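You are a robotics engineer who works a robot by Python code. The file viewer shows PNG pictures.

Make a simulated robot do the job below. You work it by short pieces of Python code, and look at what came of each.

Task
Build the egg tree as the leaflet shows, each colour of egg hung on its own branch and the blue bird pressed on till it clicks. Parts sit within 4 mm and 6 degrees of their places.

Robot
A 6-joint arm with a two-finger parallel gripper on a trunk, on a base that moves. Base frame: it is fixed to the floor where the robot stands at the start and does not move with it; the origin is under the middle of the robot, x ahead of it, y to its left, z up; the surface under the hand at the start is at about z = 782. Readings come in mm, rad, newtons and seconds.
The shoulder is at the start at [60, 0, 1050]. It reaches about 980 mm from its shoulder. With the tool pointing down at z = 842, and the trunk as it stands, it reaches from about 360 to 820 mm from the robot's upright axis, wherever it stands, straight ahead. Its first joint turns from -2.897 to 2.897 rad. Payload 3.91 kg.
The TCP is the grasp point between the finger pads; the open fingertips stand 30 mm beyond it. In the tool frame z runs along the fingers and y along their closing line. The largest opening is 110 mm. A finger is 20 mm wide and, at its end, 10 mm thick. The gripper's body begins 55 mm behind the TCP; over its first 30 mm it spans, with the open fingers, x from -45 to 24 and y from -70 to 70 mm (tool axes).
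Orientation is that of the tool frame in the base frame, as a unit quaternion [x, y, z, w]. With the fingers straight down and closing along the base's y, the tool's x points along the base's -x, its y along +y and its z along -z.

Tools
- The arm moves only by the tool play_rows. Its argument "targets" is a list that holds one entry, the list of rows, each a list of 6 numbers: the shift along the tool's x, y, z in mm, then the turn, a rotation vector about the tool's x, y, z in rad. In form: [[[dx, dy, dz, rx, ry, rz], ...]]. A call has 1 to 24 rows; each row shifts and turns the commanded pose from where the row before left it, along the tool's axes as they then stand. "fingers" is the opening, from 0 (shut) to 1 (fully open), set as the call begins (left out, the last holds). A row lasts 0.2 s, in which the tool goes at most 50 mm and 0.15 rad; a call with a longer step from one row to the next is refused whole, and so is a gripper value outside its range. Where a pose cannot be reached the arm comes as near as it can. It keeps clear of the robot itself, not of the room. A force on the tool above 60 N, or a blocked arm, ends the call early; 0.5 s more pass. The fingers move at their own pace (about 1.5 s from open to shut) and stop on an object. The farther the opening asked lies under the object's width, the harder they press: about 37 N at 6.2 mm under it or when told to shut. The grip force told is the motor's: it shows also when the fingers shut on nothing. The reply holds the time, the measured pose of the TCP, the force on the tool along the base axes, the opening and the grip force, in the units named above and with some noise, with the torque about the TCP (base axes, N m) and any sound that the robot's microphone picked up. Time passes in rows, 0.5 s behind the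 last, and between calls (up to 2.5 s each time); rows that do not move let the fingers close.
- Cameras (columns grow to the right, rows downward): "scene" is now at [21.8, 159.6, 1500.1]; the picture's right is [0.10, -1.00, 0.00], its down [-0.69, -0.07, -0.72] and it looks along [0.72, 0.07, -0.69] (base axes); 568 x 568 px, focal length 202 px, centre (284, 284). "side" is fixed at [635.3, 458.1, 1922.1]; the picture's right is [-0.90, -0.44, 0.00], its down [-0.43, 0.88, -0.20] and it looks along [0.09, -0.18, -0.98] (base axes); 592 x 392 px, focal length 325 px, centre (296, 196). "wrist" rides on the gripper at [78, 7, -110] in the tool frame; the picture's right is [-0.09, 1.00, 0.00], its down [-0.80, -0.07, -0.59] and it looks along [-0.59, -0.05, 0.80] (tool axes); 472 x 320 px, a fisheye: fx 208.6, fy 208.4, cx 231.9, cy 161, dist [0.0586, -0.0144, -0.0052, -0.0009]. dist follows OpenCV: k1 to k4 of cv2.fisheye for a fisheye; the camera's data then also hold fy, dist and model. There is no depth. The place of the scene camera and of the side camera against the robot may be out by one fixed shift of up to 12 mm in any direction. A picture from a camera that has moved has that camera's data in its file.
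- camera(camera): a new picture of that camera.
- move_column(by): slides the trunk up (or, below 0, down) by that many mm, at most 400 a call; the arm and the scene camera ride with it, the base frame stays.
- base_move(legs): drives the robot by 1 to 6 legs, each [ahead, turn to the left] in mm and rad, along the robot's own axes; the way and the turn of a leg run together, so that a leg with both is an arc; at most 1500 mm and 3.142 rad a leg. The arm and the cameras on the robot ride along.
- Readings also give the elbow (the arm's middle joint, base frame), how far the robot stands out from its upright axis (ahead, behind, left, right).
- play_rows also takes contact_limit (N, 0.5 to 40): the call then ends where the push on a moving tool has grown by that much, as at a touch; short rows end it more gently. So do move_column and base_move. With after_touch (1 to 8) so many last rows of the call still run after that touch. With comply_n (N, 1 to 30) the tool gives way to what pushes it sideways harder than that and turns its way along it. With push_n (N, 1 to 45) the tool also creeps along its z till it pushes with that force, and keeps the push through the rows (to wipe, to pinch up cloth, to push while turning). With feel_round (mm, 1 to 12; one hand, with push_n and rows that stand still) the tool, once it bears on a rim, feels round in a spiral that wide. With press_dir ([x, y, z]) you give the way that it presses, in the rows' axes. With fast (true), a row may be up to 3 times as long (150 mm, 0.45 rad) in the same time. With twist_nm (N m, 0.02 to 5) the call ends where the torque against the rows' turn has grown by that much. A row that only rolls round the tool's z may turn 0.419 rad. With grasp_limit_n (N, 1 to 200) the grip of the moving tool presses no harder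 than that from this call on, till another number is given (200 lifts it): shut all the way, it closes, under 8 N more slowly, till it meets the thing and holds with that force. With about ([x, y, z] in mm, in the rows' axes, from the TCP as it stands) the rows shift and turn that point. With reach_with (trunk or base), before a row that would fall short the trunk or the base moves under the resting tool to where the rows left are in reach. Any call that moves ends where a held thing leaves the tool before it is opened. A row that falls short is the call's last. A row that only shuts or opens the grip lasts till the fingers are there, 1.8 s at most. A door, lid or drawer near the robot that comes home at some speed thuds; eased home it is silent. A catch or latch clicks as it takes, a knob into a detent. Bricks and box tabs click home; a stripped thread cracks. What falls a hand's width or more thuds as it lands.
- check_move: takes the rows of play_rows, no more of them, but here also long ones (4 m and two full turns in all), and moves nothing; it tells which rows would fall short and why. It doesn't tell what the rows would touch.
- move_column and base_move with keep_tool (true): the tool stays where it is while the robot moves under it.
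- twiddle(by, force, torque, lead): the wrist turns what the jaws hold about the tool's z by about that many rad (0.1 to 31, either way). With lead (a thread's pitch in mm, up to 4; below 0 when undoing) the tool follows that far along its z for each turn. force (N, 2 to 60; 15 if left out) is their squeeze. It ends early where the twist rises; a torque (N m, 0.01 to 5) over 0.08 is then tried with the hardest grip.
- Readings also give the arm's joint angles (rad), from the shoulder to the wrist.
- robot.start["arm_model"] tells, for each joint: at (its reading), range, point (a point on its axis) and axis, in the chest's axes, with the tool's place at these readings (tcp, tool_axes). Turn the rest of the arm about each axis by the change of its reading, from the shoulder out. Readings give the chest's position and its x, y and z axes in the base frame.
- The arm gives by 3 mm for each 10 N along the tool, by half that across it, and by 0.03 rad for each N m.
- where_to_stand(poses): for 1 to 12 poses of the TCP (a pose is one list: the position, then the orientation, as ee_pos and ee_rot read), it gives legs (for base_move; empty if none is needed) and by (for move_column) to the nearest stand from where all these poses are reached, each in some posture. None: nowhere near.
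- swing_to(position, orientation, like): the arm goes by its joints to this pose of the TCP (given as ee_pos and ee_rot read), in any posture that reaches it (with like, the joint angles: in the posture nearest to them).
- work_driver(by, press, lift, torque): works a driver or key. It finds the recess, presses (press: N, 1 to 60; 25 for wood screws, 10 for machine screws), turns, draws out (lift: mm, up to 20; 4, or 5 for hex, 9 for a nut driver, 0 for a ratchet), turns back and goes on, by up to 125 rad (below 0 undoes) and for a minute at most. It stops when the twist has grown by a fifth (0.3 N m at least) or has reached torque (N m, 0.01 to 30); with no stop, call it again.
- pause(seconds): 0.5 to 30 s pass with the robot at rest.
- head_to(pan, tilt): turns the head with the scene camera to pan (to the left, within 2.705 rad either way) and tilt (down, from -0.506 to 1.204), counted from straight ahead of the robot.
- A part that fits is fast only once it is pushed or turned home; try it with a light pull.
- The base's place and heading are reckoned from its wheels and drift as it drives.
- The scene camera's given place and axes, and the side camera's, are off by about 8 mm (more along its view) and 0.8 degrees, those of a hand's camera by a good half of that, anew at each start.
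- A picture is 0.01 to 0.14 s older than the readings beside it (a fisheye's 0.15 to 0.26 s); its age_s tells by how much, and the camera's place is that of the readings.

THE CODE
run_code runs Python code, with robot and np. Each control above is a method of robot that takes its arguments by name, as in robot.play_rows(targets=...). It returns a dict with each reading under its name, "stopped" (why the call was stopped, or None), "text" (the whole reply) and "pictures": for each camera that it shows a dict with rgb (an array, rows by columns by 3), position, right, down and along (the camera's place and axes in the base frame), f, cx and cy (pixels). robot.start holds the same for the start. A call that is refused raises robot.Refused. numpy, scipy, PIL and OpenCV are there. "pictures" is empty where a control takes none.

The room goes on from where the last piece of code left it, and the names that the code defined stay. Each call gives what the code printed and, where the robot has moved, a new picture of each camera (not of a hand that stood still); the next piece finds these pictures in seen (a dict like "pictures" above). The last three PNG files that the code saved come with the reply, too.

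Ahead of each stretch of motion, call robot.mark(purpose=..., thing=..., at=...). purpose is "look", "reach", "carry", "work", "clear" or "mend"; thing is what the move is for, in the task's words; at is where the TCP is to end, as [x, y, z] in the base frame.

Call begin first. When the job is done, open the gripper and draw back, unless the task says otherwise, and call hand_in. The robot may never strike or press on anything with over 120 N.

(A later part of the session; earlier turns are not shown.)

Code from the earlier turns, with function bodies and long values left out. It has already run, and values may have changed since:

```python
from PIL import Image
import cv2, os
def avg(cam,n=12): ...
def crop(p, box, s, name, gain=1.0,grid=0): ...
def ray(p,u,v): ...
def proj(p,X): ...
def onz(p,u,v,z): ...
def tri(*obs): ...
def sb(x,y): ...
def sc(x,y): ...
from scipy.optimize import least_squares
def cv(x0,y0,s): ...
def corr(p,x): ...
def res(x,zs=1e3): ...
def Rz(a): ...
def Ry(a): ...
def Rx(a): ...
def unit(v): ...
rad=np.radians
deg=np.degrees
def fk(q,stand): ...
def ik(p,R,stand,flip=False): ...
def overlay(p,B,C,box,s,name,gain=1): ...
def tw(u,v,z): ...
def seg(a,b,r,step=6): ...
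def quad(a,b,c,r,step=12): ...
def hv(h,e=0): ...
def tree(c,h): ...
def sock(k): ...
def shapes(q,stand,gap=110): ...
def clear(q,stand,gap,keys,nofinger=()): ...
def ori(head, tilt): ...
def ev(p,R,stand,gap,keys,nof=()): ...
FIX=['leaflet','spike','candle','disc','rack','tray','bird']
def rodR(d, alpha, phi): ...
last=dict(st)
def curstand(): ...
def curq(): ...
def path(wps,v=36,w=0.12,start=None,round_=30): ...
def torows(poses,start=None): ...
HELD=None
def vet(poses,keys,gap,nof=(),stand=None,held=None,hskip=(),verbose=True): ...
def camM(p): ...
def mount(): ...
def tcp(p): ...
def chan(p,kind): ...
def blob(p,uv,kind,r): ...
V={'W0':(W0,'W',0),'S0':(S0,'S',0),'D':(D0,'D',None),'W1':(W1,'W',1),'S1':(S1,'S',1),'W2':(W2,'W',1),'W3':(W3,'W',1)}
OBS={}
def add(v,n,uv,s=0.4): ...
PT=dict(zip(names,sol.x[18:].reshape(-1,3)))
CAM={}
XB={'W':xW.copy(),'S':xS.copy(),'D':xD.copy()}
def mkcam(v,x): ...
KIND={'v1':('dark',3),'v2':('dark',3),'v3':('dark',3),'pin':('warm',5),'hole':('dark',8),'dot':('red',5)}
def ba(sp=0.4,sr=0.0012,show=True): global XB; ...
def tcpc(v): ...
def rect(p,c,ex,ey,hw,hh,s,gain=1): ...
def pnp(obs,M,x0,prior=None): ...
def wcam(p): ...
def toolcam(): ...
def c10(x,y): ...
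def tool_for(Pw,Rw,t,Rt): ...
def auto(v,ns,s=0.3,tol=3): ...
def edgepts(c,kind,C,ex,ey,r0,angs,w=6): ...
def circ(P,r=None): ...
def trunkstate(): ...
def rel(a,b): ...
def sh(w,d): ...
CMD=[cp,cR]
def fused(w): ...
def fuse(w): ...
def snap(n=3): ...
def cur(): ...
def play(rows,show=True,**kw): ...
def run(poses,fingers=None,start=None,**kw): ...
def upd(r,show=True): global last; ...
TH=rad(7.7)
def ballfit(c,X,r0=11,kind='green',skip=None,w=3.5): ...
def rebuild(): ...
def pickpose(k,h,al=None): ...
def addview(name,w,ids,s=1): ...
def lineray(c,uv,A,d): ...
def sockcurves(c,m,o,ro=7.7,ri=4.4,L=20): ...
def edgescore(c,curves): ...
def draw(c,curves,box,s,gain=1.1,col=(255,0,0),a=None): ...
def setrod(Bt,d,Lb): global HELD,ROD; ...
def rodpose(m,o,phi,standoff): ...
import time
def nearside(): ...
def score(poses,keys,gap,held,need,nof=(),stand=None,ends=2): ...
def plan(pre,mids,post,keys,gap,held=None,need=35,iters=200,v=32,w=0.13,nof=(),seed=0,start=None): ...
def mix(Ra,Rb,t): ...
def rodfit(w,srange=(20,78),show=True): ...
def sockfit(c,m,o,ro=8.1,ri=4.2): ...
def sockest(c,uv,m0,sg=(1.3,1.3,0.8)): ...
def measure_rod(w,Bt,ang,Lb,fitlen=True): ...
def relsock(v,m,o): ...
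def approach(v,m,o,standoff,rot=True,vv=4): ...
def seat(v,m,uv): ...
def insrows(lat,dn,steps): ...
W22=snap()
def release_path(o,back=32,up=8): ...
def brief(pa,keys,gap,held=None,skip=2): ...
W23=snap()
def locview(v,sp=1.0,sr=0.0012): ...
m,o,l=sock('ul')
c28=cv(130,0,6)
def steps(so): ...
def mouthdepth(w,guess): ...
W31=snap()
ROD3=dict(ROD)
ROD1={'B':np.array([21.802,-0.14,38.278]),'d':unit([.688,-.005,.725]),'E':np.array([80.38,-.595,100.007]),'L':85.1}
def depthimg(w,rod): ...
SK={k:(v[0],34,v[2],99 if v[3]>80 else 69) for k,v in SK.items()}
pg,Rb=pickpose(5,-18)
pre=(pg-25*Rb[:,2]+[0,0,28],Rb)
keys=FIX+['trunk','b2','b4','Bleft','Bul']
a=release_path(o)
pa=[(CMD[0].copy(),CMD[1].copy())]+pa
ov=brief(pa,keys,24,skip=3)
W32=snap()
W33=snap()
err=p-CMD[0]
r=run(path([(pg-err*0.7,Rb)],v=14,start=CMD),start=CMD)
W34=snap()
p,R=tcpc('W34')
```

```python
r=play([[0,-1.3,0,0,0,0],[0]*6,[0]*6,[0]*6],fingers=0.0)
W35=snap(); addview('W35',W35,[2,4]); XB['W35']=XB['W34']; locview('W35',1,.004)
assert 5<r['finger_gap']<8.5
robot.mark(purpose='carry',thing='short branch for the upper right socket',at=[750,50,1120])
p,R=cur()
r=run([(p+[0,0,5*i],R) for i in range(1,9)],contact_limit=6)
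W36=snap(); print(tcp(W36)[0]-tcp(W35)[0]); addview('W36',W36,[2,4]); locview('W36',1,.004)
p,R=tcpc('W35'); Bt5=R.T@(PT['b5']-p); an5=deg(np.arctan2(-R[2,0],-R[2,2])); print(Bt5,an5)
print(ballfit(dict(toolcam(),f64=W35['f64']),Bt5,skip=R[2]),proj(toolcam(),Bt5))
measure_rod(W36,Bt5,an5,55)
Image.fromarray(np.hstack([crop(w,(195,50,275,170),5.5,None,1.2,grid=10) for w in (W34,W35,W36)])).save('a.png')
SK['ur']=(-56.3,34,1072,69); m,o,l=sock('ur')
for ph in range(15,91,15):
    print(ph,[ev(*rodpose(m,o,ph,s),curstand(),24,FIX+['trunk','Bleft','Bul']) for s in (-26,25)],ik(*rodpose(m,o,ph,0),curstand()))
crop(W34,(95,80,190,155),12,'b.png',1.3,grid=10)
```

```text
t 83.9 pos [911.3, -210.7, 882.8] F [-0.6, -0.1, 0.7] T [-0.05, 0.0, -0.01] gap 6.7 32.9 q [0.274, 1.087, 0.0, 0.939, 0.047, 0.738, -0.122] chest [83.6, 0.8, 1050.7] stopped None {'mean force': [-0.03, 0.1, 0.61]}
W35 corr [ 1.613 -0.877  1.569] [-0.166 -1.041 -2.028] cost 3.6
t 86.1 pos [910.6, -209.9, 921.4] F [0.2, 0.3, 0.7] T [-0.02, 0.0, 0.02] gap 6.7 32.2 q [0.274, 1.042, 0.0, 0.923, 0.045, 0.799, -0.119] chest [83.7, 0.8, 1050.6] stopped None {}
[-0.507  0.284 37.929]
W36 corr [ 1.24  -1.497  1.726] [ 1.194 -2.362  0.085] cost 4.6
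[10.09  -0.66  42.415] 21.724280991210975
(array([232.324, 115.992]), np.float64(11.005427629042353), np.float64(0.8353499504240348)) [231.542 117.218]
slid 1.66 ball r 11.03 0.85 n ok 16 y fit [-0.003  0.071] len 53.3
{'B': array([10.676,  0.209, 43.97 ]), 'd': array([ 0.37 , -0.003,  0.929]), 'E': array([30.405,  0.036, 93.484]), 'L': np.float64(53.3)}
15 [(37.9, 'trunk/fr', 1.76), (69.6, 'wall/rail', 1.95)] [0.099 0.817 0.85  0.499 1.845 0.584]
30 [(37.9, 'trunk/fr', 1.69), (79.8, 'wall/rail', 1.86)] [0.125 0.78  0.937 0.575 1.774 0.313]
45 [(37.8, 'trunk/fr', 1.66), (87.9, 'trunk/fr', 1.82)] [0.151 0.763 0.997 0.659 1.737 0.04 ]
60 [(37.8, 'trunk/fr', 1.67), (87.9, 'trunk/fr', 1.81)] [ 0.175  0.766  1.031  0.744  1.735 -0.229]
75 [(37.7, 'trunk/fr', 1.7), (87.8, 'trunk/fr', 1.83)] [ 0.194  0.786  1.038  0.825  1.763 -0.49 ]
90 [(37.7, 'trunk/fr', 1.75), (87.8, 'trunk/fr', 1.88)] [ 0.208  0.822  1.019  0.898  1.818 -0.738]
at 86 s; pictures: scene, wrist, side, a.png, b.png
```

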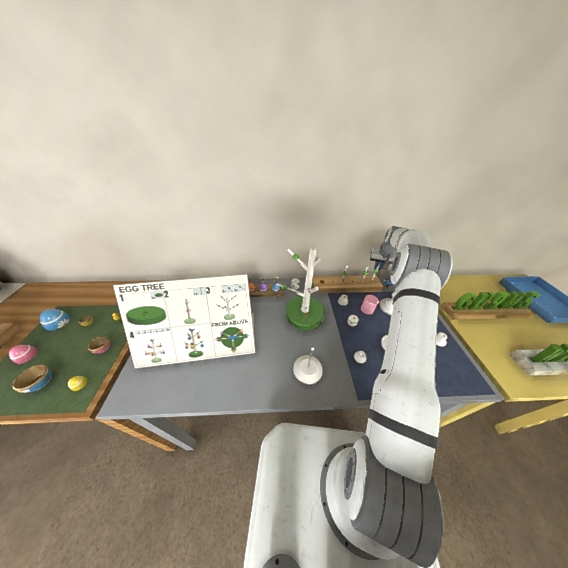

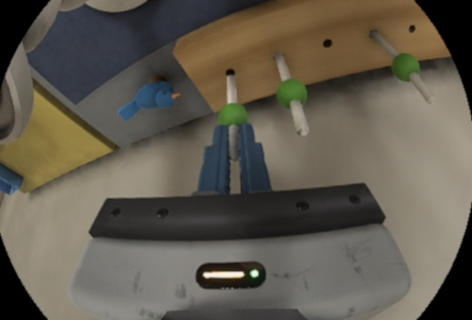

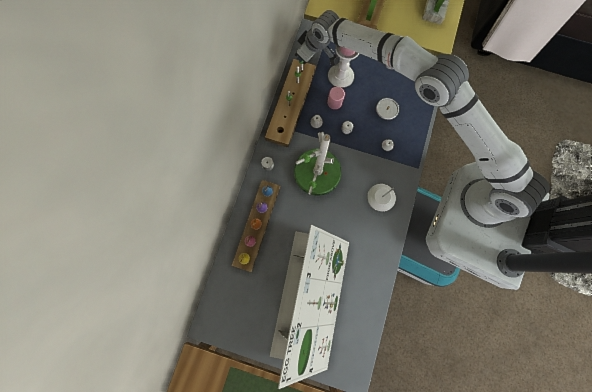

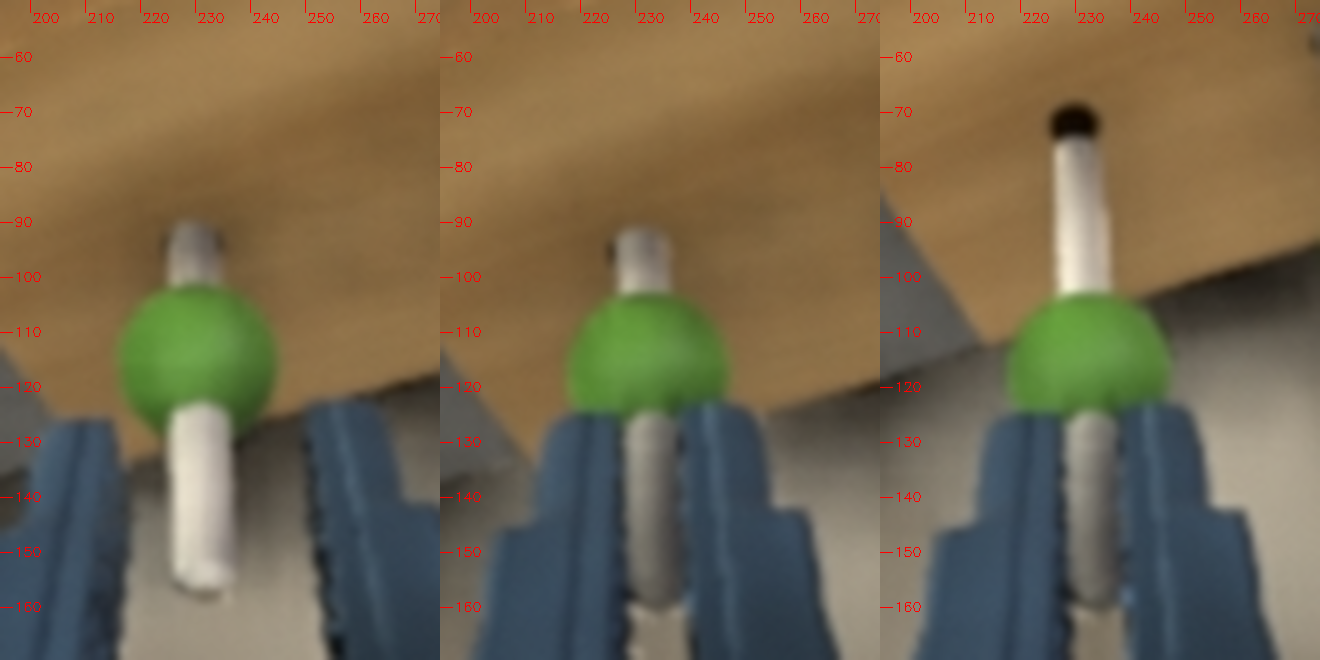

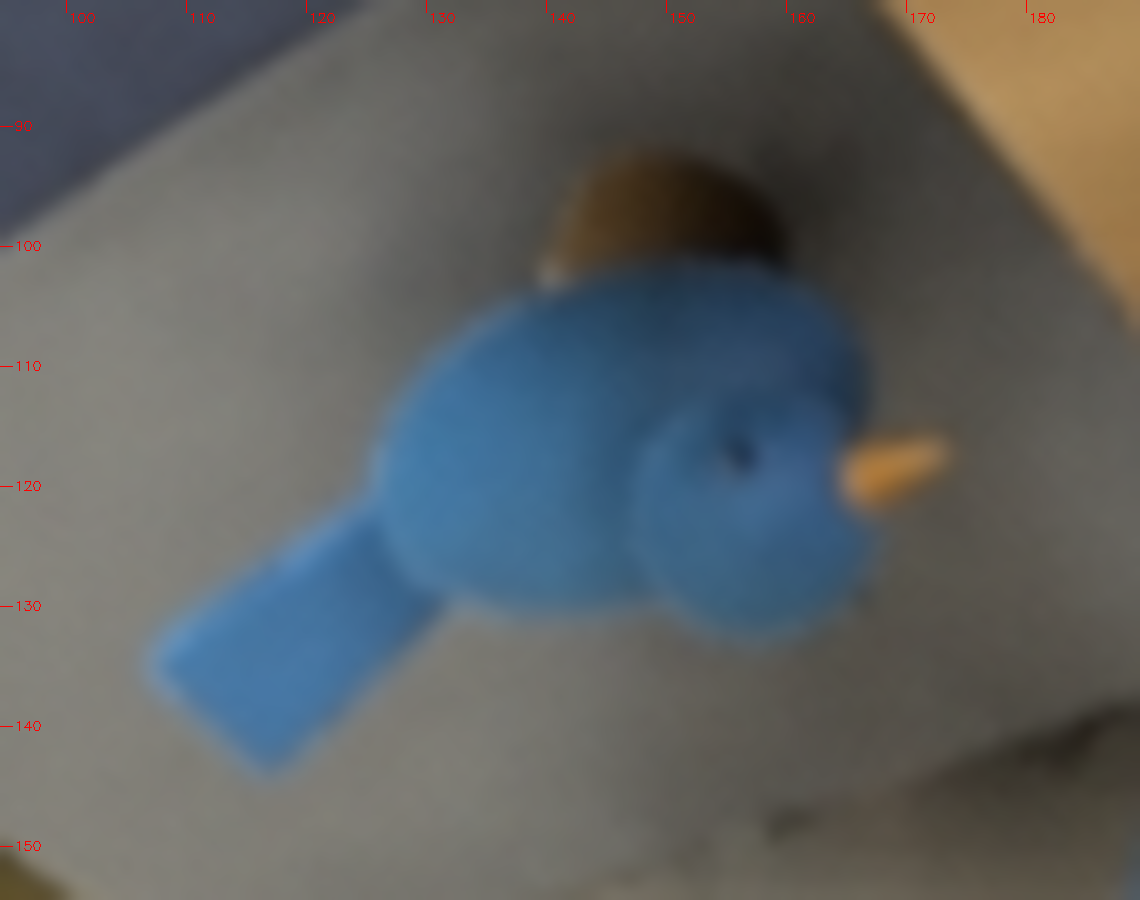

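```python
def ballfit(c,X,r0=11,kind='green',skip=None,w=3.5):
    X=np.array(X,float); inhand=skip is not None and np.linalg.norm(X)<100
    if inhand and skip[2]<0: skip=-np.array(skip)
    for it in range(3):
        d=unit(X-c['position']); ey=unit(np.array(skip if skip is not None else [0,0,1.])); ey=unit(ey-d*(ey@d)); ex=np.cross(ey,d)
        an=rad(np.r_[np.arange(-56,57,7),np.arange(124,237,7)])
        if inhand: an=an[np.sin(an)>(-0.3 if X[0]<13 else -0.7)]
        P=edgepts(c,kind,X,ex,ey,r0,an,w)
        s=least_squares(lambda x:np.hypot(*(P-x[:2]).T)-x[2],[0,0,r0],loss='soft_l1',f_scale=.3); X=X+s.x[0]*ex+s.x[1]*ey
    return proj(c,X),s.x[2],s.fun.std()
for v,w in(('W23',W23),('W32',W32)): V[v]=(w,'W',1)
c32=cv(130,0,5); auto('W32',['dot','v2','v3'])
for n,xy in {'b2':(282,460),'b4':(163,398),'b5':(157,366),'h1':(420,486),'tbase':(500,529)}.items(): add('W32',n,c32(*xy),.4)
KIND['h1']=('dark',6.5)
for v in('W24','W25','W26','W27','W33','W34','W35','W36'): auto(v,['h1'])
PT['h3']=np.r_[PT['b3'][:2]+[1,0],810.4]; KIND['h3']=('dark',7.5)
for v in('W33','W34','W35','W36'): auto(v,['h3'])
add('W27','h3',cv(195,30,5.5)(1071-880,155),.4); add('W32','h3',c32(293,418),.4); add('W28','h3',c28(361,492),.4)
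del V['W23']; del V['W20']; del V['W29']
t0=time.time(); ba(0.7,0.003,show=['b2','b3','b4','b5','h1','h3','hole','dot']); print(time.time()-t0)
print({v:np.r_[XB[v][:3],XB[v][3:]*1e3].round(1).tolist() for v in V if V[v][1]=='W'})
for v in('W34','W35'):
    p,R=tcpc(v); Bt5=R.T@(PT['b5']-p); an5=deg(np.arctan2(-R[2,0],-R[2,2])); print(Bt5,an5)
measure_rod(W36,Bt5,an5,55)
```

```text
W32 dot [298.9  39.1] [0.18 0.3 ] 
W32 v2 [224.8   5.1] [ 0.07 -0.08] 
W32 v3 [213.9  51. ] [ 0.04 -0.2 ] 
W24 h1 [320.   59.8] [0.76 0.19] 
W25 h1 [341.4  75.1] [0.38 0.14] 
W26 h1 [342.2  73.4] [0.85 0.06] 
W27 h1 [328.8  47.5] [ 0.65 -0.07] 
W33 h1 [397.7  28.8] [ 0.47 -0.37] 
W34 h1 [430.9  46.4] [ 0.98 -0.28] 
W35 h1 [432.8  47.7] [ 0.93 -0.44] 
W36 h1 [410.9  28.9] [ 0.76 -0.69] 
W33 h3 [318.   43.6] [0.34 0.01] 
W34 h3 [340.1  61.6] [0.53 0.46] 
W35 h3 [342.  63.] [0.53 0.23] 
W36 h3 [326.8  43.1] [ 0.3  -0.25] 
cost 90.6 n 424 W [-1.65  -1.121  0.732] [ 0.716  3.342 -3.275] sd [0.248 0.508 0.38 ] [1.504 1.347 1.331] {'st0': array([ 1.94 ,  0.749, -0.002])}
hole [692.8 121.  812.4] sd [0.8 0.7 1. ] {'W0': 0.0, 'S0': 0.1, 'D': 0.3, 'W1': 0.1, 'W2': 0.2, 'S1': 0.1}
dot [664.  117.3 812.3] sd [0.5 0.5 0.9] {'W0': 0.1, 'S0': 0.3, 'D': 0.2, 'W1': 0.1, 'W2': 0.0, 'S1': 0.1, 'W11': 0.1, 'W12': 0.2, 'W19': 0.3, 'W28': 0.1, 'W30': 0.1, 'W32': 0.2}
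b2 [898.4 -62.9 868.8] sd [0.5 0.3 0.5] {'S0': 0.2, 'D': 0.4, 'W2': 0.2, 'W3': 0.2, 'S1': 0.4, 'W4': 0.2, 'W5': 0.1, 'W6': 0.1, 'W11': 0.2, 'W15': 0.2, 'W16': 0.1, 'W17': 0.0, 'W18': 0.1, 'W24': 0.0, 'W25': 0.2, 'W26': 0.0, 'W27': 0.1, 'W28': 0.5, 'W33': 0.3, 'W34': 0.1, 'W35': 0.1, 'W36': 0.2, 'W32': 0.8}
b3 [ 905.2 -112.3  838.9] sd [0.6 0.3 0.6] {'S0': 0.2, 'D': 0.4, 'W2': 0.3, 'W3': 0.1, 'S1': 0.2, 'W11': 0.8, 'W15': 0.1, 'W4': 0.3, 'W5': 0.1, 'W6': 0.1, 'W16': 0.1, 'W17': 0.0, 'W18': 0.2, 'W24': 0.1, 'W25': 0.2}
b4 [ 912.1 -161.7  868.7] sd [0.6 0.3 0.5] {'S0': 0.0, 'D': 0.4, 'W2': 0.1, 'S1': 0.3, 'W11': 0.2, 'W15': 0.1, 'W16': 0.1, 'W17': 0.1, 'W18': 0.2, 'W24': 0.1, 'W25': 0.1, 'W26': 0.1, 'W27': 0.1, 'W28': 0.2, 'W33': 0.2, 'W34': 0.2, 'W35': 0.1, 'W36': 0.2, 'W32': 0.2}
b5 [ 918.8 -210.8  839. ] sd [0.7 0.5 0.6] {'S0': 0.1, 'D': 0.5, 'W2': 0.2, 'S1': 0.2, 'W11': 0.3, 'W15': 0.0, 'W16': 0.1, 'W17': 0.1, 'W18': 0.2, 'W24': 0.1, 'W25': 0.0, 'W26': 0.0, 'W27': 0.0, 'W28': 0.4, 'W33': 0.1, 'W34': 0.1, 'W32': 0.4}
h1 [891.9 -13.4 811.5] sd [0.5 0.3 0.6] {'W18': 0.1, 'W16': 0.1, 'W15': 0.4, 'W11': 0.4, 'W28': 0.2, 'W32': 0.1, 'W24': 0.1, 'W25': 0.2, 'W26': 0.1, 'W27': 0.1, 'W33': 0.2, 'W34': 0.1, 'W35': 0.1, 'W36': 0.2}
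h3 [ 905.6 -112.5  811.7] sd [0.7 0.4 0.9] {'W33': 0.1, 'W34': 0.2, 'W35': 0.0, 'W36': 0.2, 'W27': 0.1, 'W32': 0.2, 'W28': 0.2}
1.4259867668151855
{'W0': [0.4, 0.2, 0.4, -1.3, -0.8, -1.6], 'W1': [-0.1, 0.1, -0.1, -0.8, 1.6, 0.3], 'W2': [-0.6, -0.3, -0.2, 3.3, 1.0, 0.2], 'W3': [0.1, -0.7, 0.2, 2.4, -1.3, 1.3], 'W4': [-0.1, -0.5, 0.2, 0.7, -1.4, 0.5], 'W5': [-0.0, 0.0, -0.3, 1.0, -0.1, 0.2], 'W6': [0.2, -0.3, 0.0, 1.4, 0.6, 1.5], 'W11': [0.3, -0.1, -0.5, 1.1, 3.3, 1.5], 'W12': [0.3, 0.2, -0.8, -0.9, 5.4, -0.9], 'W15': [0.2, 1.5, -1.0, -1.6, -1.2, 1.2], 'W16': [0.4, -0.1, -0.7, 0.2, -0.8, 0.4], 'W17': [-0.2, 0.1, -0.3, -0.4, -0.9, 0.1], 'W18': [-0.7, -0.2, -0.2, 1.9, -1.0, 0.2], 'W19': [-0.4, -0.0, -0.9, 2.3, -2.0, -1.7], 'W24': [-0.2, 0.0, 0.4, -0.8, 0.5, -3.1], 'W25': [-0.4, -0.5, -0.1, 1.3, -0.0, 0.3], 'W26': [0.2, -0.3, 0.7, 0.3, 0.2, -0.3], 'W27': [-0.3, -0.7, -0.1, 2.4, -1.2, 0.2], 'W28': [-0.4, 0.4, 0.1, -5.3, -1.5, -3.9], 'W30': [0.0, 0.1, 0.2, -1.6, -0.2, 0.9], 'W33': [-0.6, 1.4, -1.6, -0.7, 0.7, 2.5], 'W34': [0.5, 1.7, -0.3, -2.2, 1.3, 0.6], 'W35': [0.6, -0.6, 0.6, -0.1, -0.8, -0.3], 'W36': [0.3, -1.2, 0.7, 0.3, -1.8, 1.3], 'W32': [0.1, -0.1, -0.2, 0.6, 1.2, -1.7]}
[10.744 -1.489 44.586] 21.856442408874944
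[ 9.857 -0.345 43.163] 21.724140854008997
slid -0.29 ball r 11.6 0.1 n ok 16 y fit [-0.004  0.078] len 55.0
{'B': array([ 9.732,  0.148, 42.898]), 'd': array([ 0.37 , -0.004,  0.929]), 'E': array([30.089, -0.053, 93.991]), 'L': np.float64(55.0)}
at 86 s; pictures: none, as the robot has not moved
```

```python
O=np.r_[PT['hole'][:2]+0.9*hv(TH)[:2],0]; rebuild(); m,o,l=sock('ur')
PHI=50; tgt=rodpose(m,o,PHI,15); R=CMD[1]
keys=FIX+['trunk','b2','b4','Bleft','Bul']
pa=plan([(CMD[0]+[0,5,60],R.copy())],[([850,-90,1110],mix(R,tgt[1],.55))],[tgt],keys,8,HELD,need=38)
ov=brief(pa,keys,8,HELD,skip=0); print([x[6] for x in ov[-4:]])
assert min(x[5][0] for x in ov[2:])>22 and max(x[3] for x in ov)<0.35 and min(x[4] for x in ov)>0.05 and len(ov)==len(pa) and min(x[6][0] for x in ov[3:-2])>18
robot.mark(purpose='carry',thing='short branch for the upper right socket',at=[float(v) for v in rodpose(m,o,PHI,-23)[0]])
r=run(pa+pa[-1:],start=CMD)
W37=snap(); V['W37']=(W37,'W',1); c=wcam(W37)
cs=sockcurves(c,O+[0,0,1122],np.array([0,0,1.]),9.7,3.3,60)
for k in SK: m_,o_,_=sock(k); cs+=sockcurves(c,m_,o_,8.1,4.3)
Image.fromarray(draw(c,cs,(130,0,330,110),7,1.1)).save('a.png')
print({n:proj(c,PT[n]).round(0) for n in ('dot','gob','v1','v2','v3','pin','spb','spt','matNL','h1','h3','b2','b4')})
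```

```text
plan score 213.2 199
n 15 max dq 0.12 min lim 0.23 clear [(28.4, 'wall/rail'), (30.4, 'wall/rail'), (37.0, 'wall/rail')] held [(19.1, 'rack'), (32.8, 'b4')]
[(104.1, 'trunk'), (62.0, 'trunk'), (22.1, 'trunk'), (6.0, 'trunk')]
t 89.7 pos [773.4, 22.0, 1136.8] F [0.6, -0.5, 0.2] T [0.0, -0.05, -0.02] gap 6.7 32.0 q [0.169, 0.796, 0.0, 0.932, 0.693, 1.777, -0.024] chest [83.5, 0.9, 1050.6] stopped None {}
{'dot': array([155.,  70.]), 'gob': array([208., 147.]), 'v1': array([37., 31.]), 'v2': array([ 61., 108.]), 'v3': array([ 99., 158.]), 'pin': array([-13.,  89.]), 'spb': array([120., -14.]), 'spt': array([135., -51.]), 'matNL': array([ 44., -17.]), 'h1': array([141., 195.]), 'h3': array([105., 224.]), 'b2': array([128., 220.]), 'b4': array([ 88., 252.])}
at 90 s; pictures: scene, wrist, side, a.png
```

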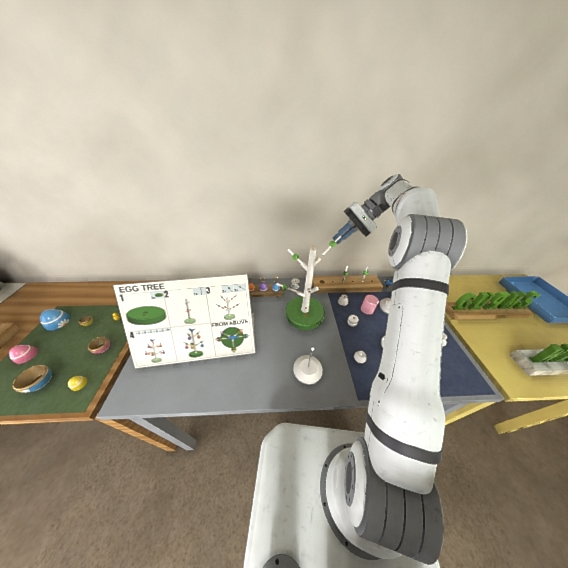

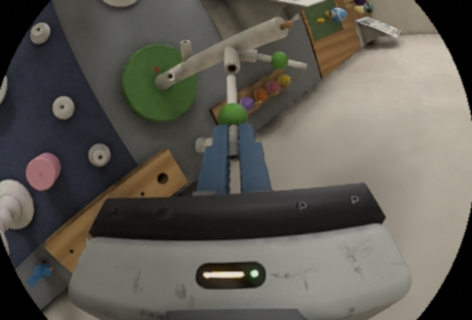

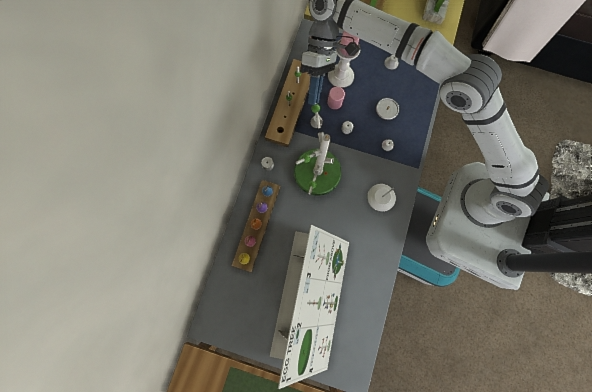

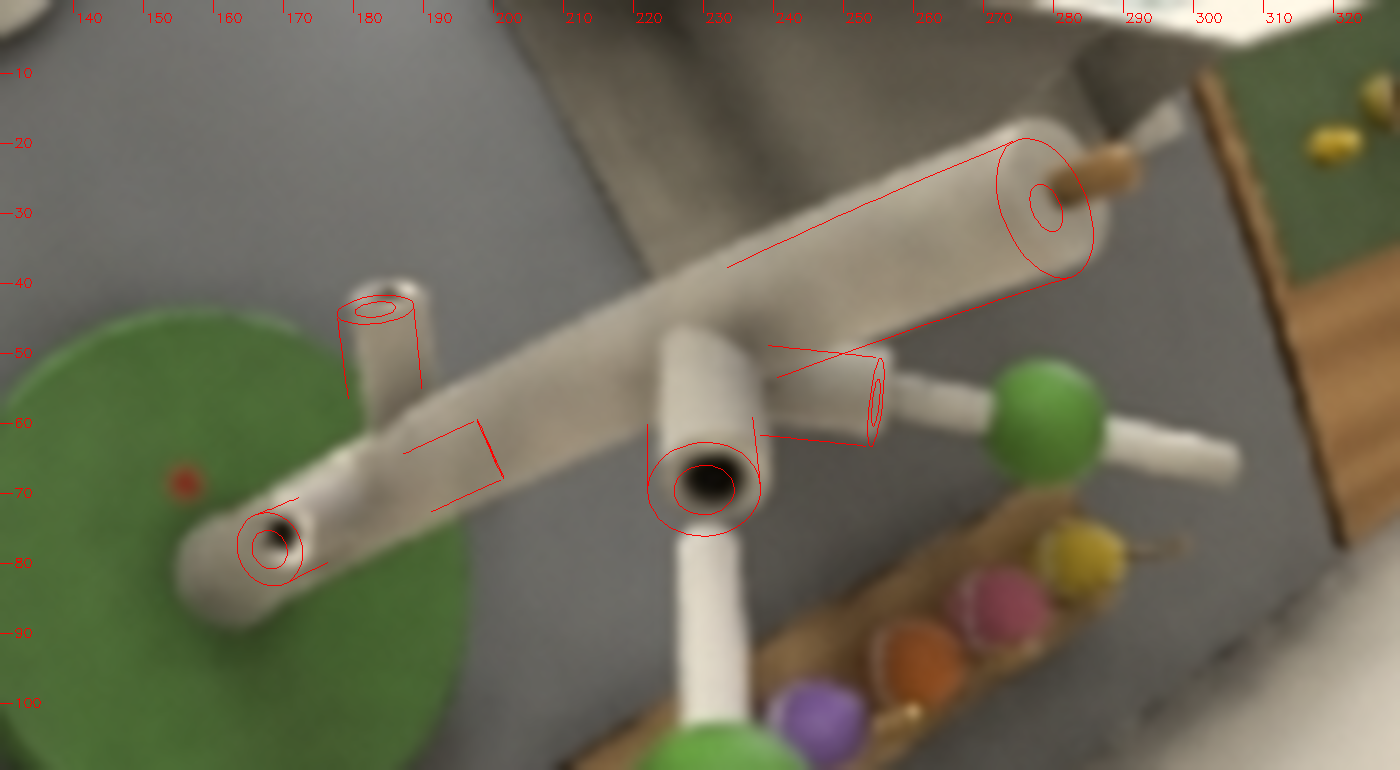

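```python
KIND['h1']=('dark',3.5); KIND['h3']=('dark',3.5); KIND['tbase']=('dark',9)
auto('W37',['dot','v1','v3','v2','h1','h3','tbase']); locview('W37',1,.004); c=CAM['W37']
measure_rod(W37,Bt5,an5,55,False)
uvs,cs=sockfit(c,m,o); mU=sockest(c,uvs,m,(1,1,2)); print(mU-m); relsock('W37',mU,o)
cs+=sockcurves(c,O+[0,0,1122],np.array([0,0,1.]),9.7,3.3,60)
for k in ('ul','front','right'): m_,o_,_=sock(k); cs+=sockcurves(c,m_,o_,8.1,4.3)
Image.fromarray(draw(c,cs,(145,5,305,95),8,1.1)).save('a.png')
def crosscheck(v,m,o,name='b.png'):
    ims=[]; p,R=tcpc(v)
    for t,cam in(('D','side'),('S','scene')):
        cc=corr(avg(cam,4),XB[t]); sdir=unit(np.cross(o,m-cc['position'])); print(cam,'right = y %.2f n %.2f'%((R.T@sdir)[1],unit(np.cross([0,1,0],ROD['d']))@(R.T@sdir)))
        a=rect(cc,m+o*15,sdir,-o,18,45,9,1.4 if t=='D' else 1); b=a.copy()
        for s in(-8,8): cv2.line(a,(162+s*9,540),(162+s*9,810),(255,0,0),1)
        e=(p+R@ROD['E']-m)@sdir
        for s in(-4,4): cv2.line(a,(int(162+(s+e)*9),0),(int(162+(s+e)*9),400),(0,0,255),1)
        ims+=[a,b]
    Image.fromarray(np.hstack(ims)).save(name)
crosscheck('W37',mU,o)
TC=np.r_[(PT['ttop'][:2]+PT['tbase'][:2])/2,0]
x=onz(CAM['D'],*OBS['uf']['D'][0],mU[2]-0.7)-TC; print('from rack view',np.hypot(*x[:2]),deg(np.arctan2(x[1],x[0]))-97.7, 'now',np.hypot(*(mU-O)[:2]),deg(np.arctan2((mU-O)[1],(mU-O)[0]))-7.7)
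```

```text
W37 dot [155.   70.1] [ 1.02 -1.54] 
W37 v1 [36.5 30.7] [ 1.52 -1.76] 
W37 v3 [ 98.9 157.9] [ 0.88 -1.18] 
W37 v2 [ 60.9 108.1] [ 0.93 -1.64] 
W37 h1 [141.4 195. ] [ 0.71 -1.54] 
W37 h3 [104.7 224. ] [-0.12  1.44] 
W37 tbase [161.2 179. ] [ 0.8  -1.21] 
W37 corr [-1.835  1.442  1.602] [ 0.664 -1.557 -3.109] cost 39.7
slid 0.23 ball r 11.24 0.07 n ok 16 y fit [-0.    -0.093] len 54.0
{'B': array([ 9.922,  0.039, 43.381]), 'd': array([ 0.37 , -0.   ,  0.929]), 'E': array([30.28 ,  0.025, 94.475]), 'L': 55}
sock blob [231.443  68.015] edge [231.806  67.673] radii [7.953 4.204]
[-0.095 -0.298 -0.985]
socket rel. rod end: along 12.30, y 1.63, n 1.93 axis err deg [ 0.2  -0.26 -0.08]
side right = y 0.48 n -0.87
scene right = y 0.96 n -0.27
from rack view 37.108420749819274 -54.1920838766852 now 37.16188762132193 -56.713062208149054
at 90 s; pictures: a.png, b.png
```

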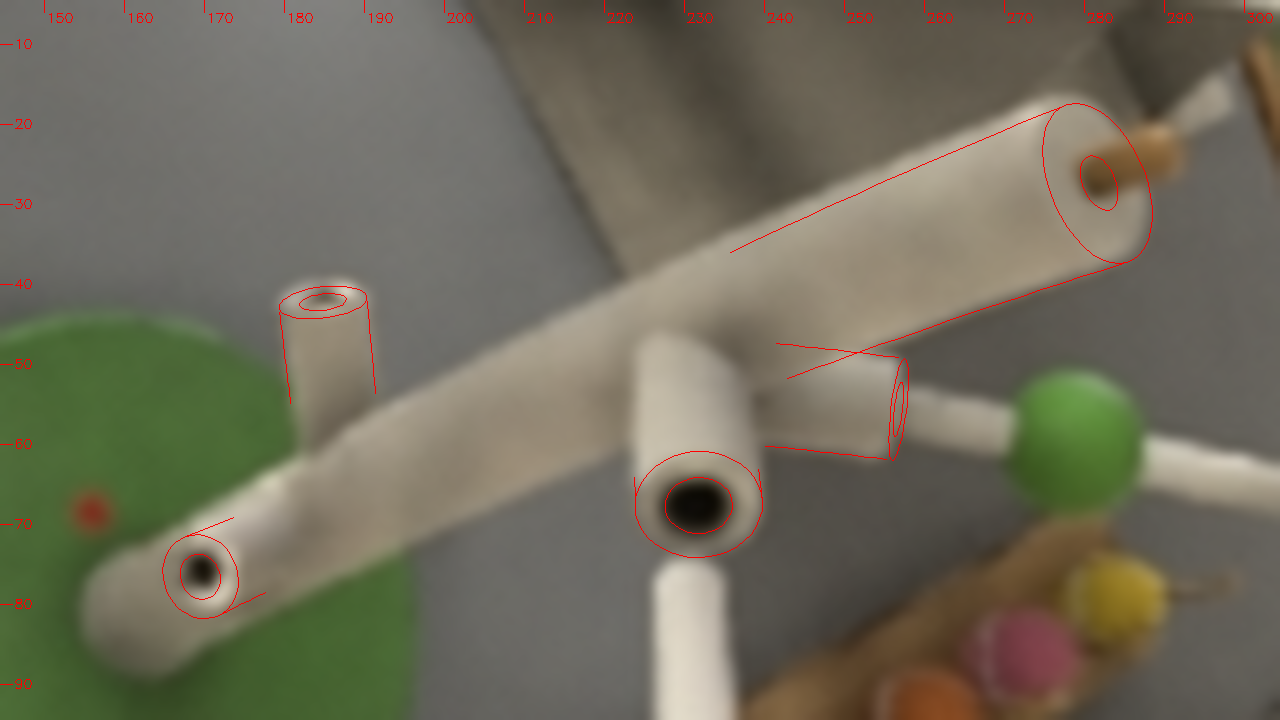

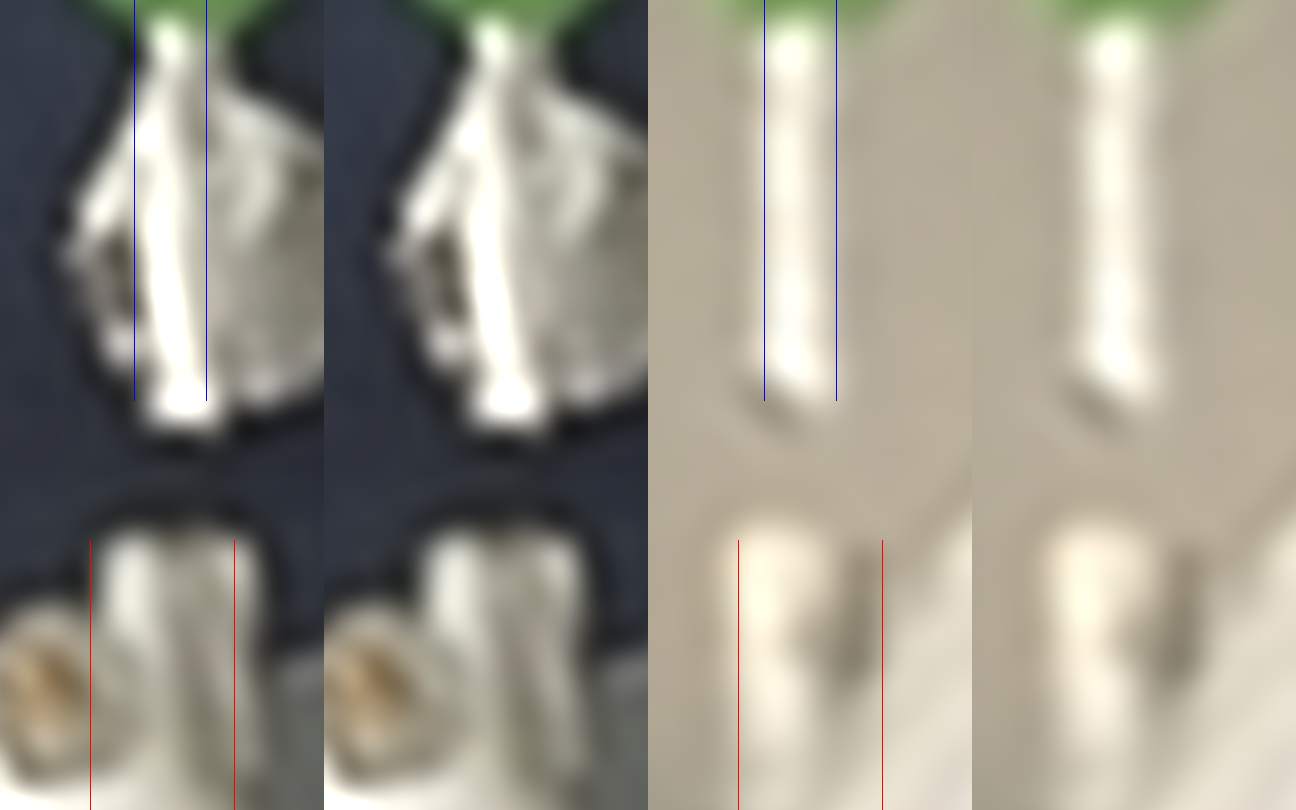

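```python
del OBS['h3']['W37']; locview('W37',1,.004); c=CAM['W37']; setrod(ROD['B'],ROD['d'],54.3)
SK['ur']=(-55.5,34,1071.5,69); m,o,l=sock('ur'); mU=sockest(c,uvs,m,(1,1,2)); print(mU-m)
r=play(approach('W37',mU,o,3.5,vv=5)+[[0]*6],contact_limit=3)
W38=snap(); V['W38']=(W38,'W',1); XB['W38']=XB['W37']; auto('W38',['dot','v1','v3','v2','tbase']); locview('W38',1,.004); c=CAM['W38']; uvs,cs=sockfit(c,mU,o); print(proj(c,mU)); relsock('W38',mU,o)
Image.fromarray(np.hstack([draw(c,cs,(210,50,250,95),14,1.2),crop(W38,(210,50,250,95),14,None,1.2)])).save('a.png')
crosscheck('W38',mU,o)
```

```text
W37 corr [-0.581  0.646  0.032] [-3.335 -2.722 -4.366] cost 3.6
[-0.704  0.051  0.263]
socket rel. rod end: along 13.80, y 1.61, n 1.41 axis err deg [ 0.49  0.47 -0.19]
t 91.2 pos [769.1, 30.9, 1132.2] F [-0.3, 0.0, 0.5] T [0.02, 0.05, 0.03] gap 6.7 32.5 q [0.157, 0.778, 0.0, 0.972, 0.682, 1.759, -0.031] chest [83.7, 0.8, 1050.6] stopped None {}
W38 dot [156.5  72.2] [-0.87  0.43] 
W38 v1 [37. 32.] [-0.13  0.56] 
W38 v3 [ 99.2 160.7] [-0.34  0.88] 
W38 v2 [ 61.1 110.3] [-0.61  0.72] 
W38 tbase [161.9 182.2] [-0.47  0.61] 
W38 corr [-0.233  0.497 -0.095] [-1.08  -1.024 -3.072] cost 2.5
sock blob [230.244  72.861] edge [229.721  72.063] radii [7.967 3.026]
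[230.399  74.585]
socket rel. rod end: along 3.81, y -0.01, n 0.09 axis err deg [ 0.05 -0.1  -0.02]
side right = y 0.49 n -0.87
scene right = y 0.96 n -0.27
at 91 s; pictures: scene, wrist, side, a.png, b.png
```

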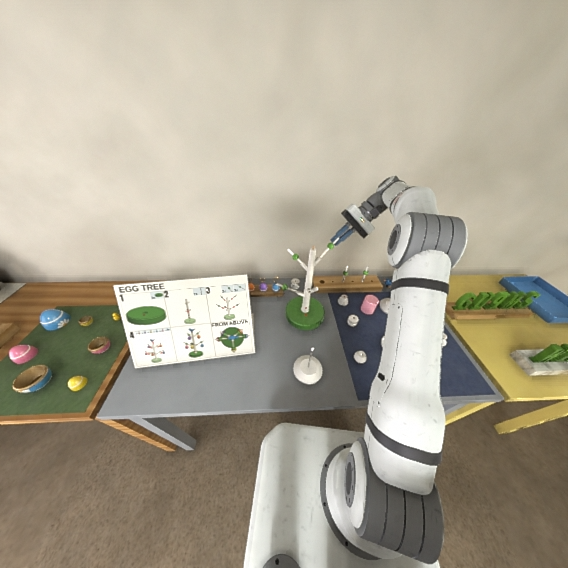

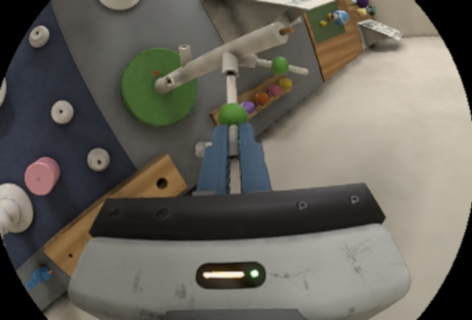

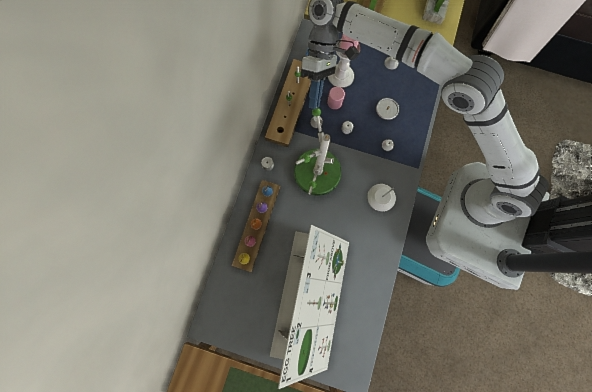

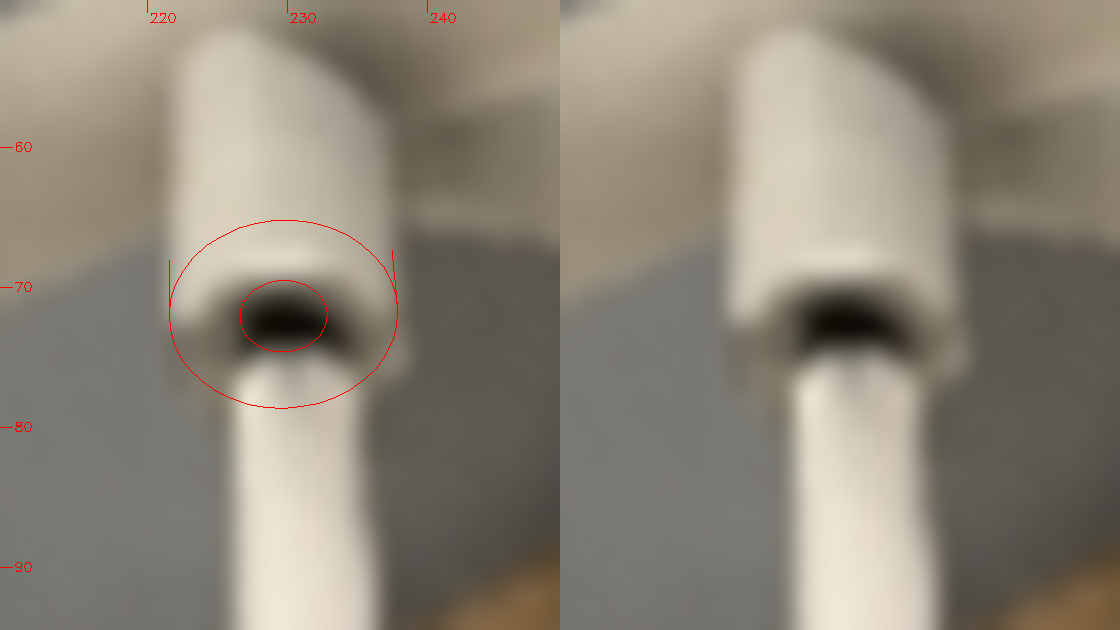

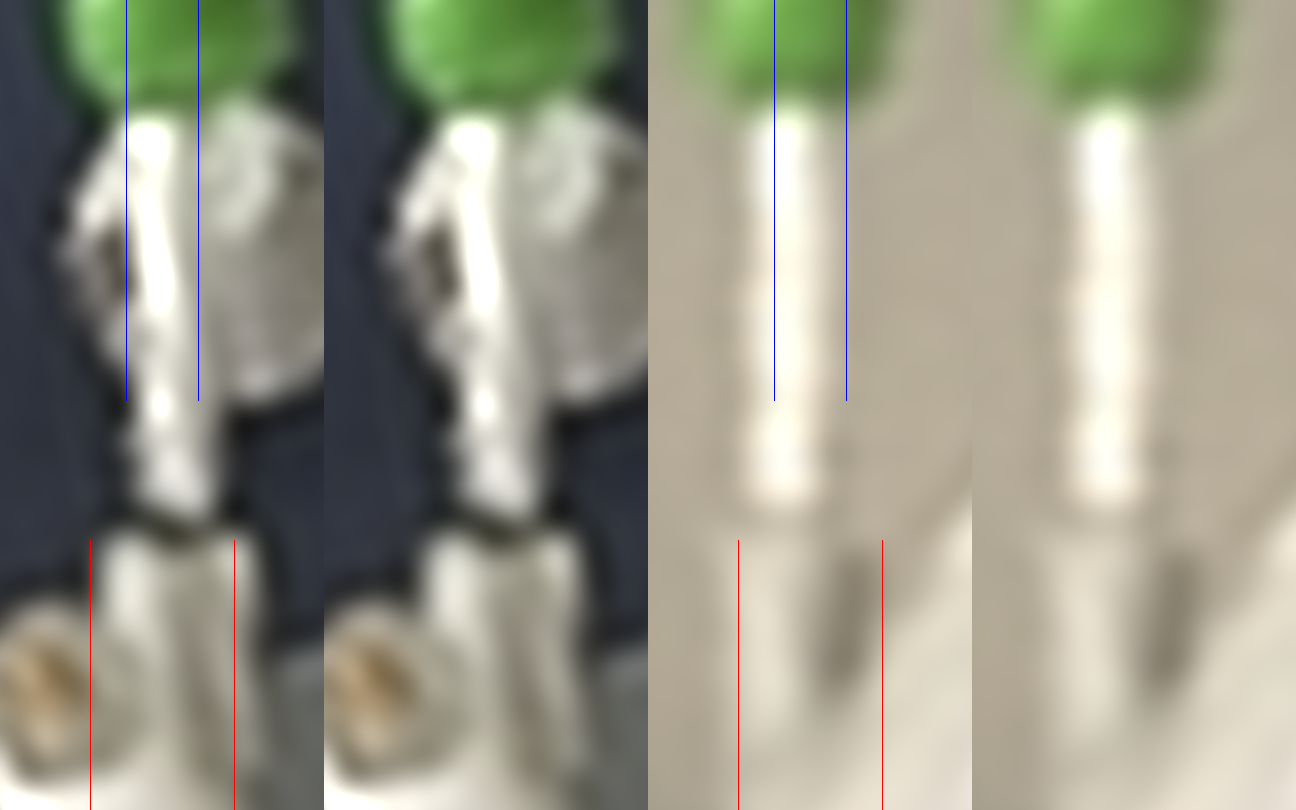

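```python
e,dn=relsock('W38',mU,o); so=e@ROD['d']; lat=np.array([0,-0.35,0])
robot.mark(purpose='work',thing='short branch for the upper right socket',at=[float(v) for v in rodpose(mU,o,PHI,-23)[0]])
p0,R0=cur()
def steps(so): return [so/3]*3+[1.5,1.5,2,3,3,3,3,2.5,2,1.2,1.2,1.2,1.2,1.2]
def insert(lat,st_):
    r=play(insrows(lat,dn,st_),contact_limit=2)
    w=snap(); p,R=tcp(w); print('travel past mouth',(R0.T@(p-p0))@dn-so)
    D_=avg('side',3)
    Image.fromarray(np.hstack([depthimg(w,ROD),crop(w,(190,0,270,128),5,None,1.2,grid=10),crop(D_,(292,120,342,200),8,None,1.4)])).save('a.png')
    print(ballfit(dict(toolcam(),f64=w['f64']),ROD['B'],skip=ROD['d']),proj(toolcam(),ROD['B'])); return w
W39=insert(lat,steps(so))
```

```text
socket rel. rod end: along 3.81, y -0.01, n 0.09 axis err deg [ 0.05 -0.1  -0.02]
t 93.8 pos [760.3, 38.9, 1122.1] F [-0.9, 0.6, -0.2] T [0.01, 0.0, -0.07] gap 6.7 32.0 q [0.145, 0.749, 0.0, 1.051, 0.682, 1.716, -0.054] chest [83.5, 0.9, 1050.6] stopped stopped in row 11: the force on the tool changed by as much as was asked; the commanded pose now lies on the row's line, as far along as the tool got {'stopped in row 11': "the force on the tool changed by as much as was asked; the commanded pose now lies on the row's line, as far along as the tool got"}
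travel past mouth 11.858116282336425
(array([232.533, 117.145]), np.float64(11.38879845186458), np.float64(0.07690011820679805)) [232.44  116.748]
at 94 s; pictures: scene, wrist, side, a.png
```

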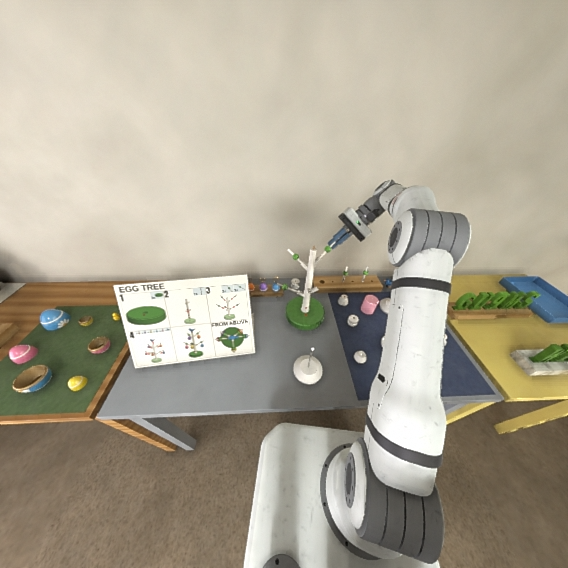

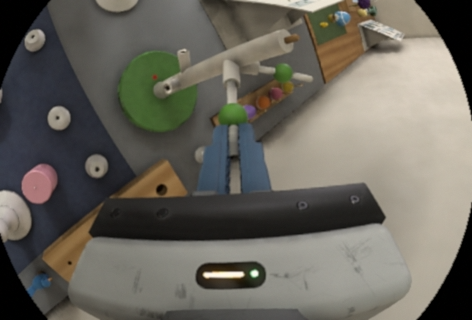

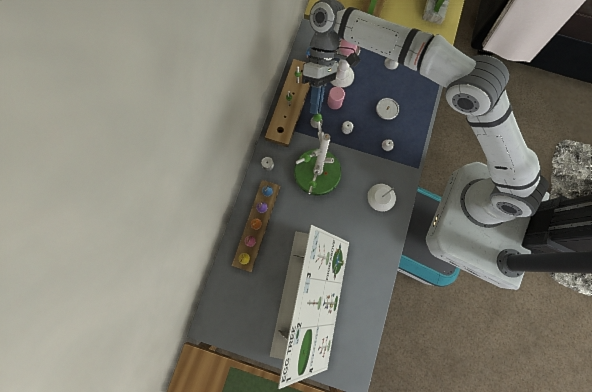

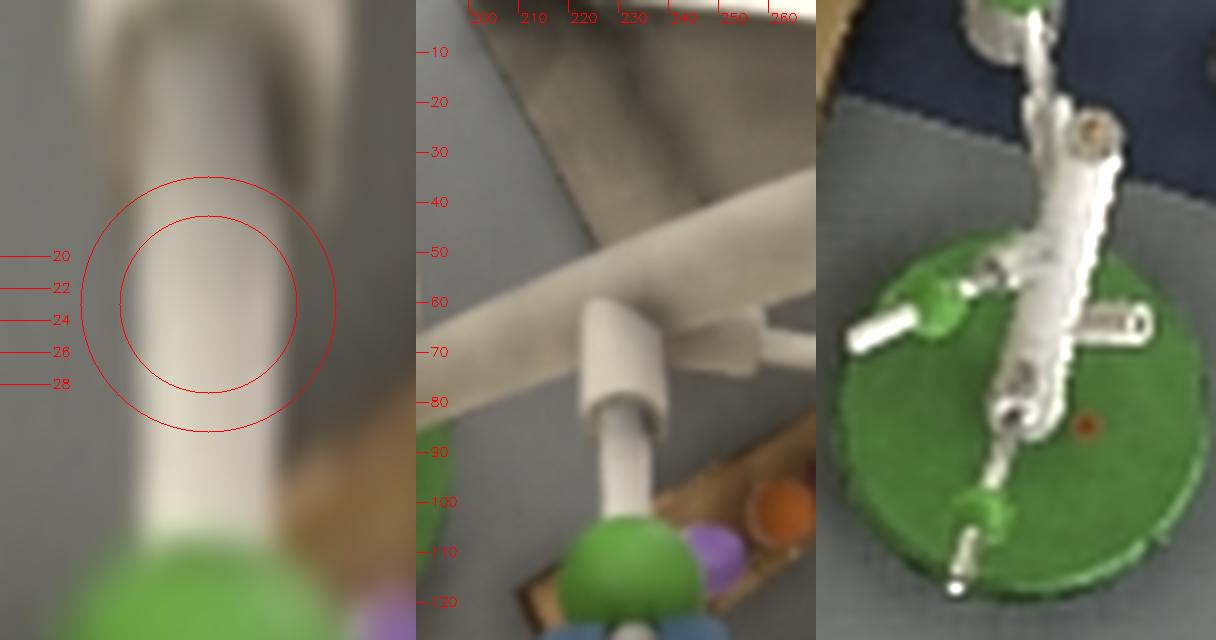

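```python
V['W39']=(W39,'W',1); XB['W39']=XB['W38']; auto('W39',['dot','v1','v3','v2','tbase']); locview('W39',1,.003)
e,dn2=relsock('W39',mU,o); lat=e-ROD['d']*(e@ROD['d']); print(lat, 'force in tool',cur()[1].T@last['wrist_force'])
assert np.linalg.norm(lat)<3
W40=insert(lat*0.8,[0.5,1.2,1.5,1.5,1.5,1.5,1.5,1.2,1.2,1.2,1.2,1.2,1.2])
```

```text
W39 dot [154.4  77.4] [ 0.01 -0.71] 
W39 v1 [31.7 37.1] [ 0.61 -0.91] 
W39 v3 [ 96.5 169.1] [ 0.25 -0.15] 
W39 v2 [ 57.  117.8] [ 0.05 -0.43] 
W39 tbase [160.8 189.6] [ 0.13 -0.5 ] 
W39 corr [-0.715  0.903  0.076] [-1.893 -0.943 -3.961] cost 4.7
socket rel. rod end: along -11.54, y 1.15, n 0.91 axis err deg [ 0.09 -0.14 -0.04]
[ 0.842  1.15  -0.335] force in tool [0.801 0.14  0.74 ]
t 97.2 pos [750.4, 50.3, 1117.2] F [-0.1, -0.3, 1.3] T [0.04, 0.05, 0.02] gap 6.7 32.7 q [0.133, 0.717, 0.0, 1.124, 0.684, 1.676, -0.072] chest [83.5, 0.8, 1050.6] stopped stopped in row 13: the force on the tool changed by as much as was asked; the commanded pose now lies on the row's line, as far along as the tool got {'stopped in row 13': "the force on the tool changed by as much as was asked; the commanded pose now lies on the row's line, as far along as the tool got"}
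travel past mouth 26.86704369891071
(array([232.482, 117.311]), np.float64(11.428894375740125), np.float64(0.0910302632261083)) [232.44  116.748]
at 97 s; pictures: scene, wrist, side, a.png
```

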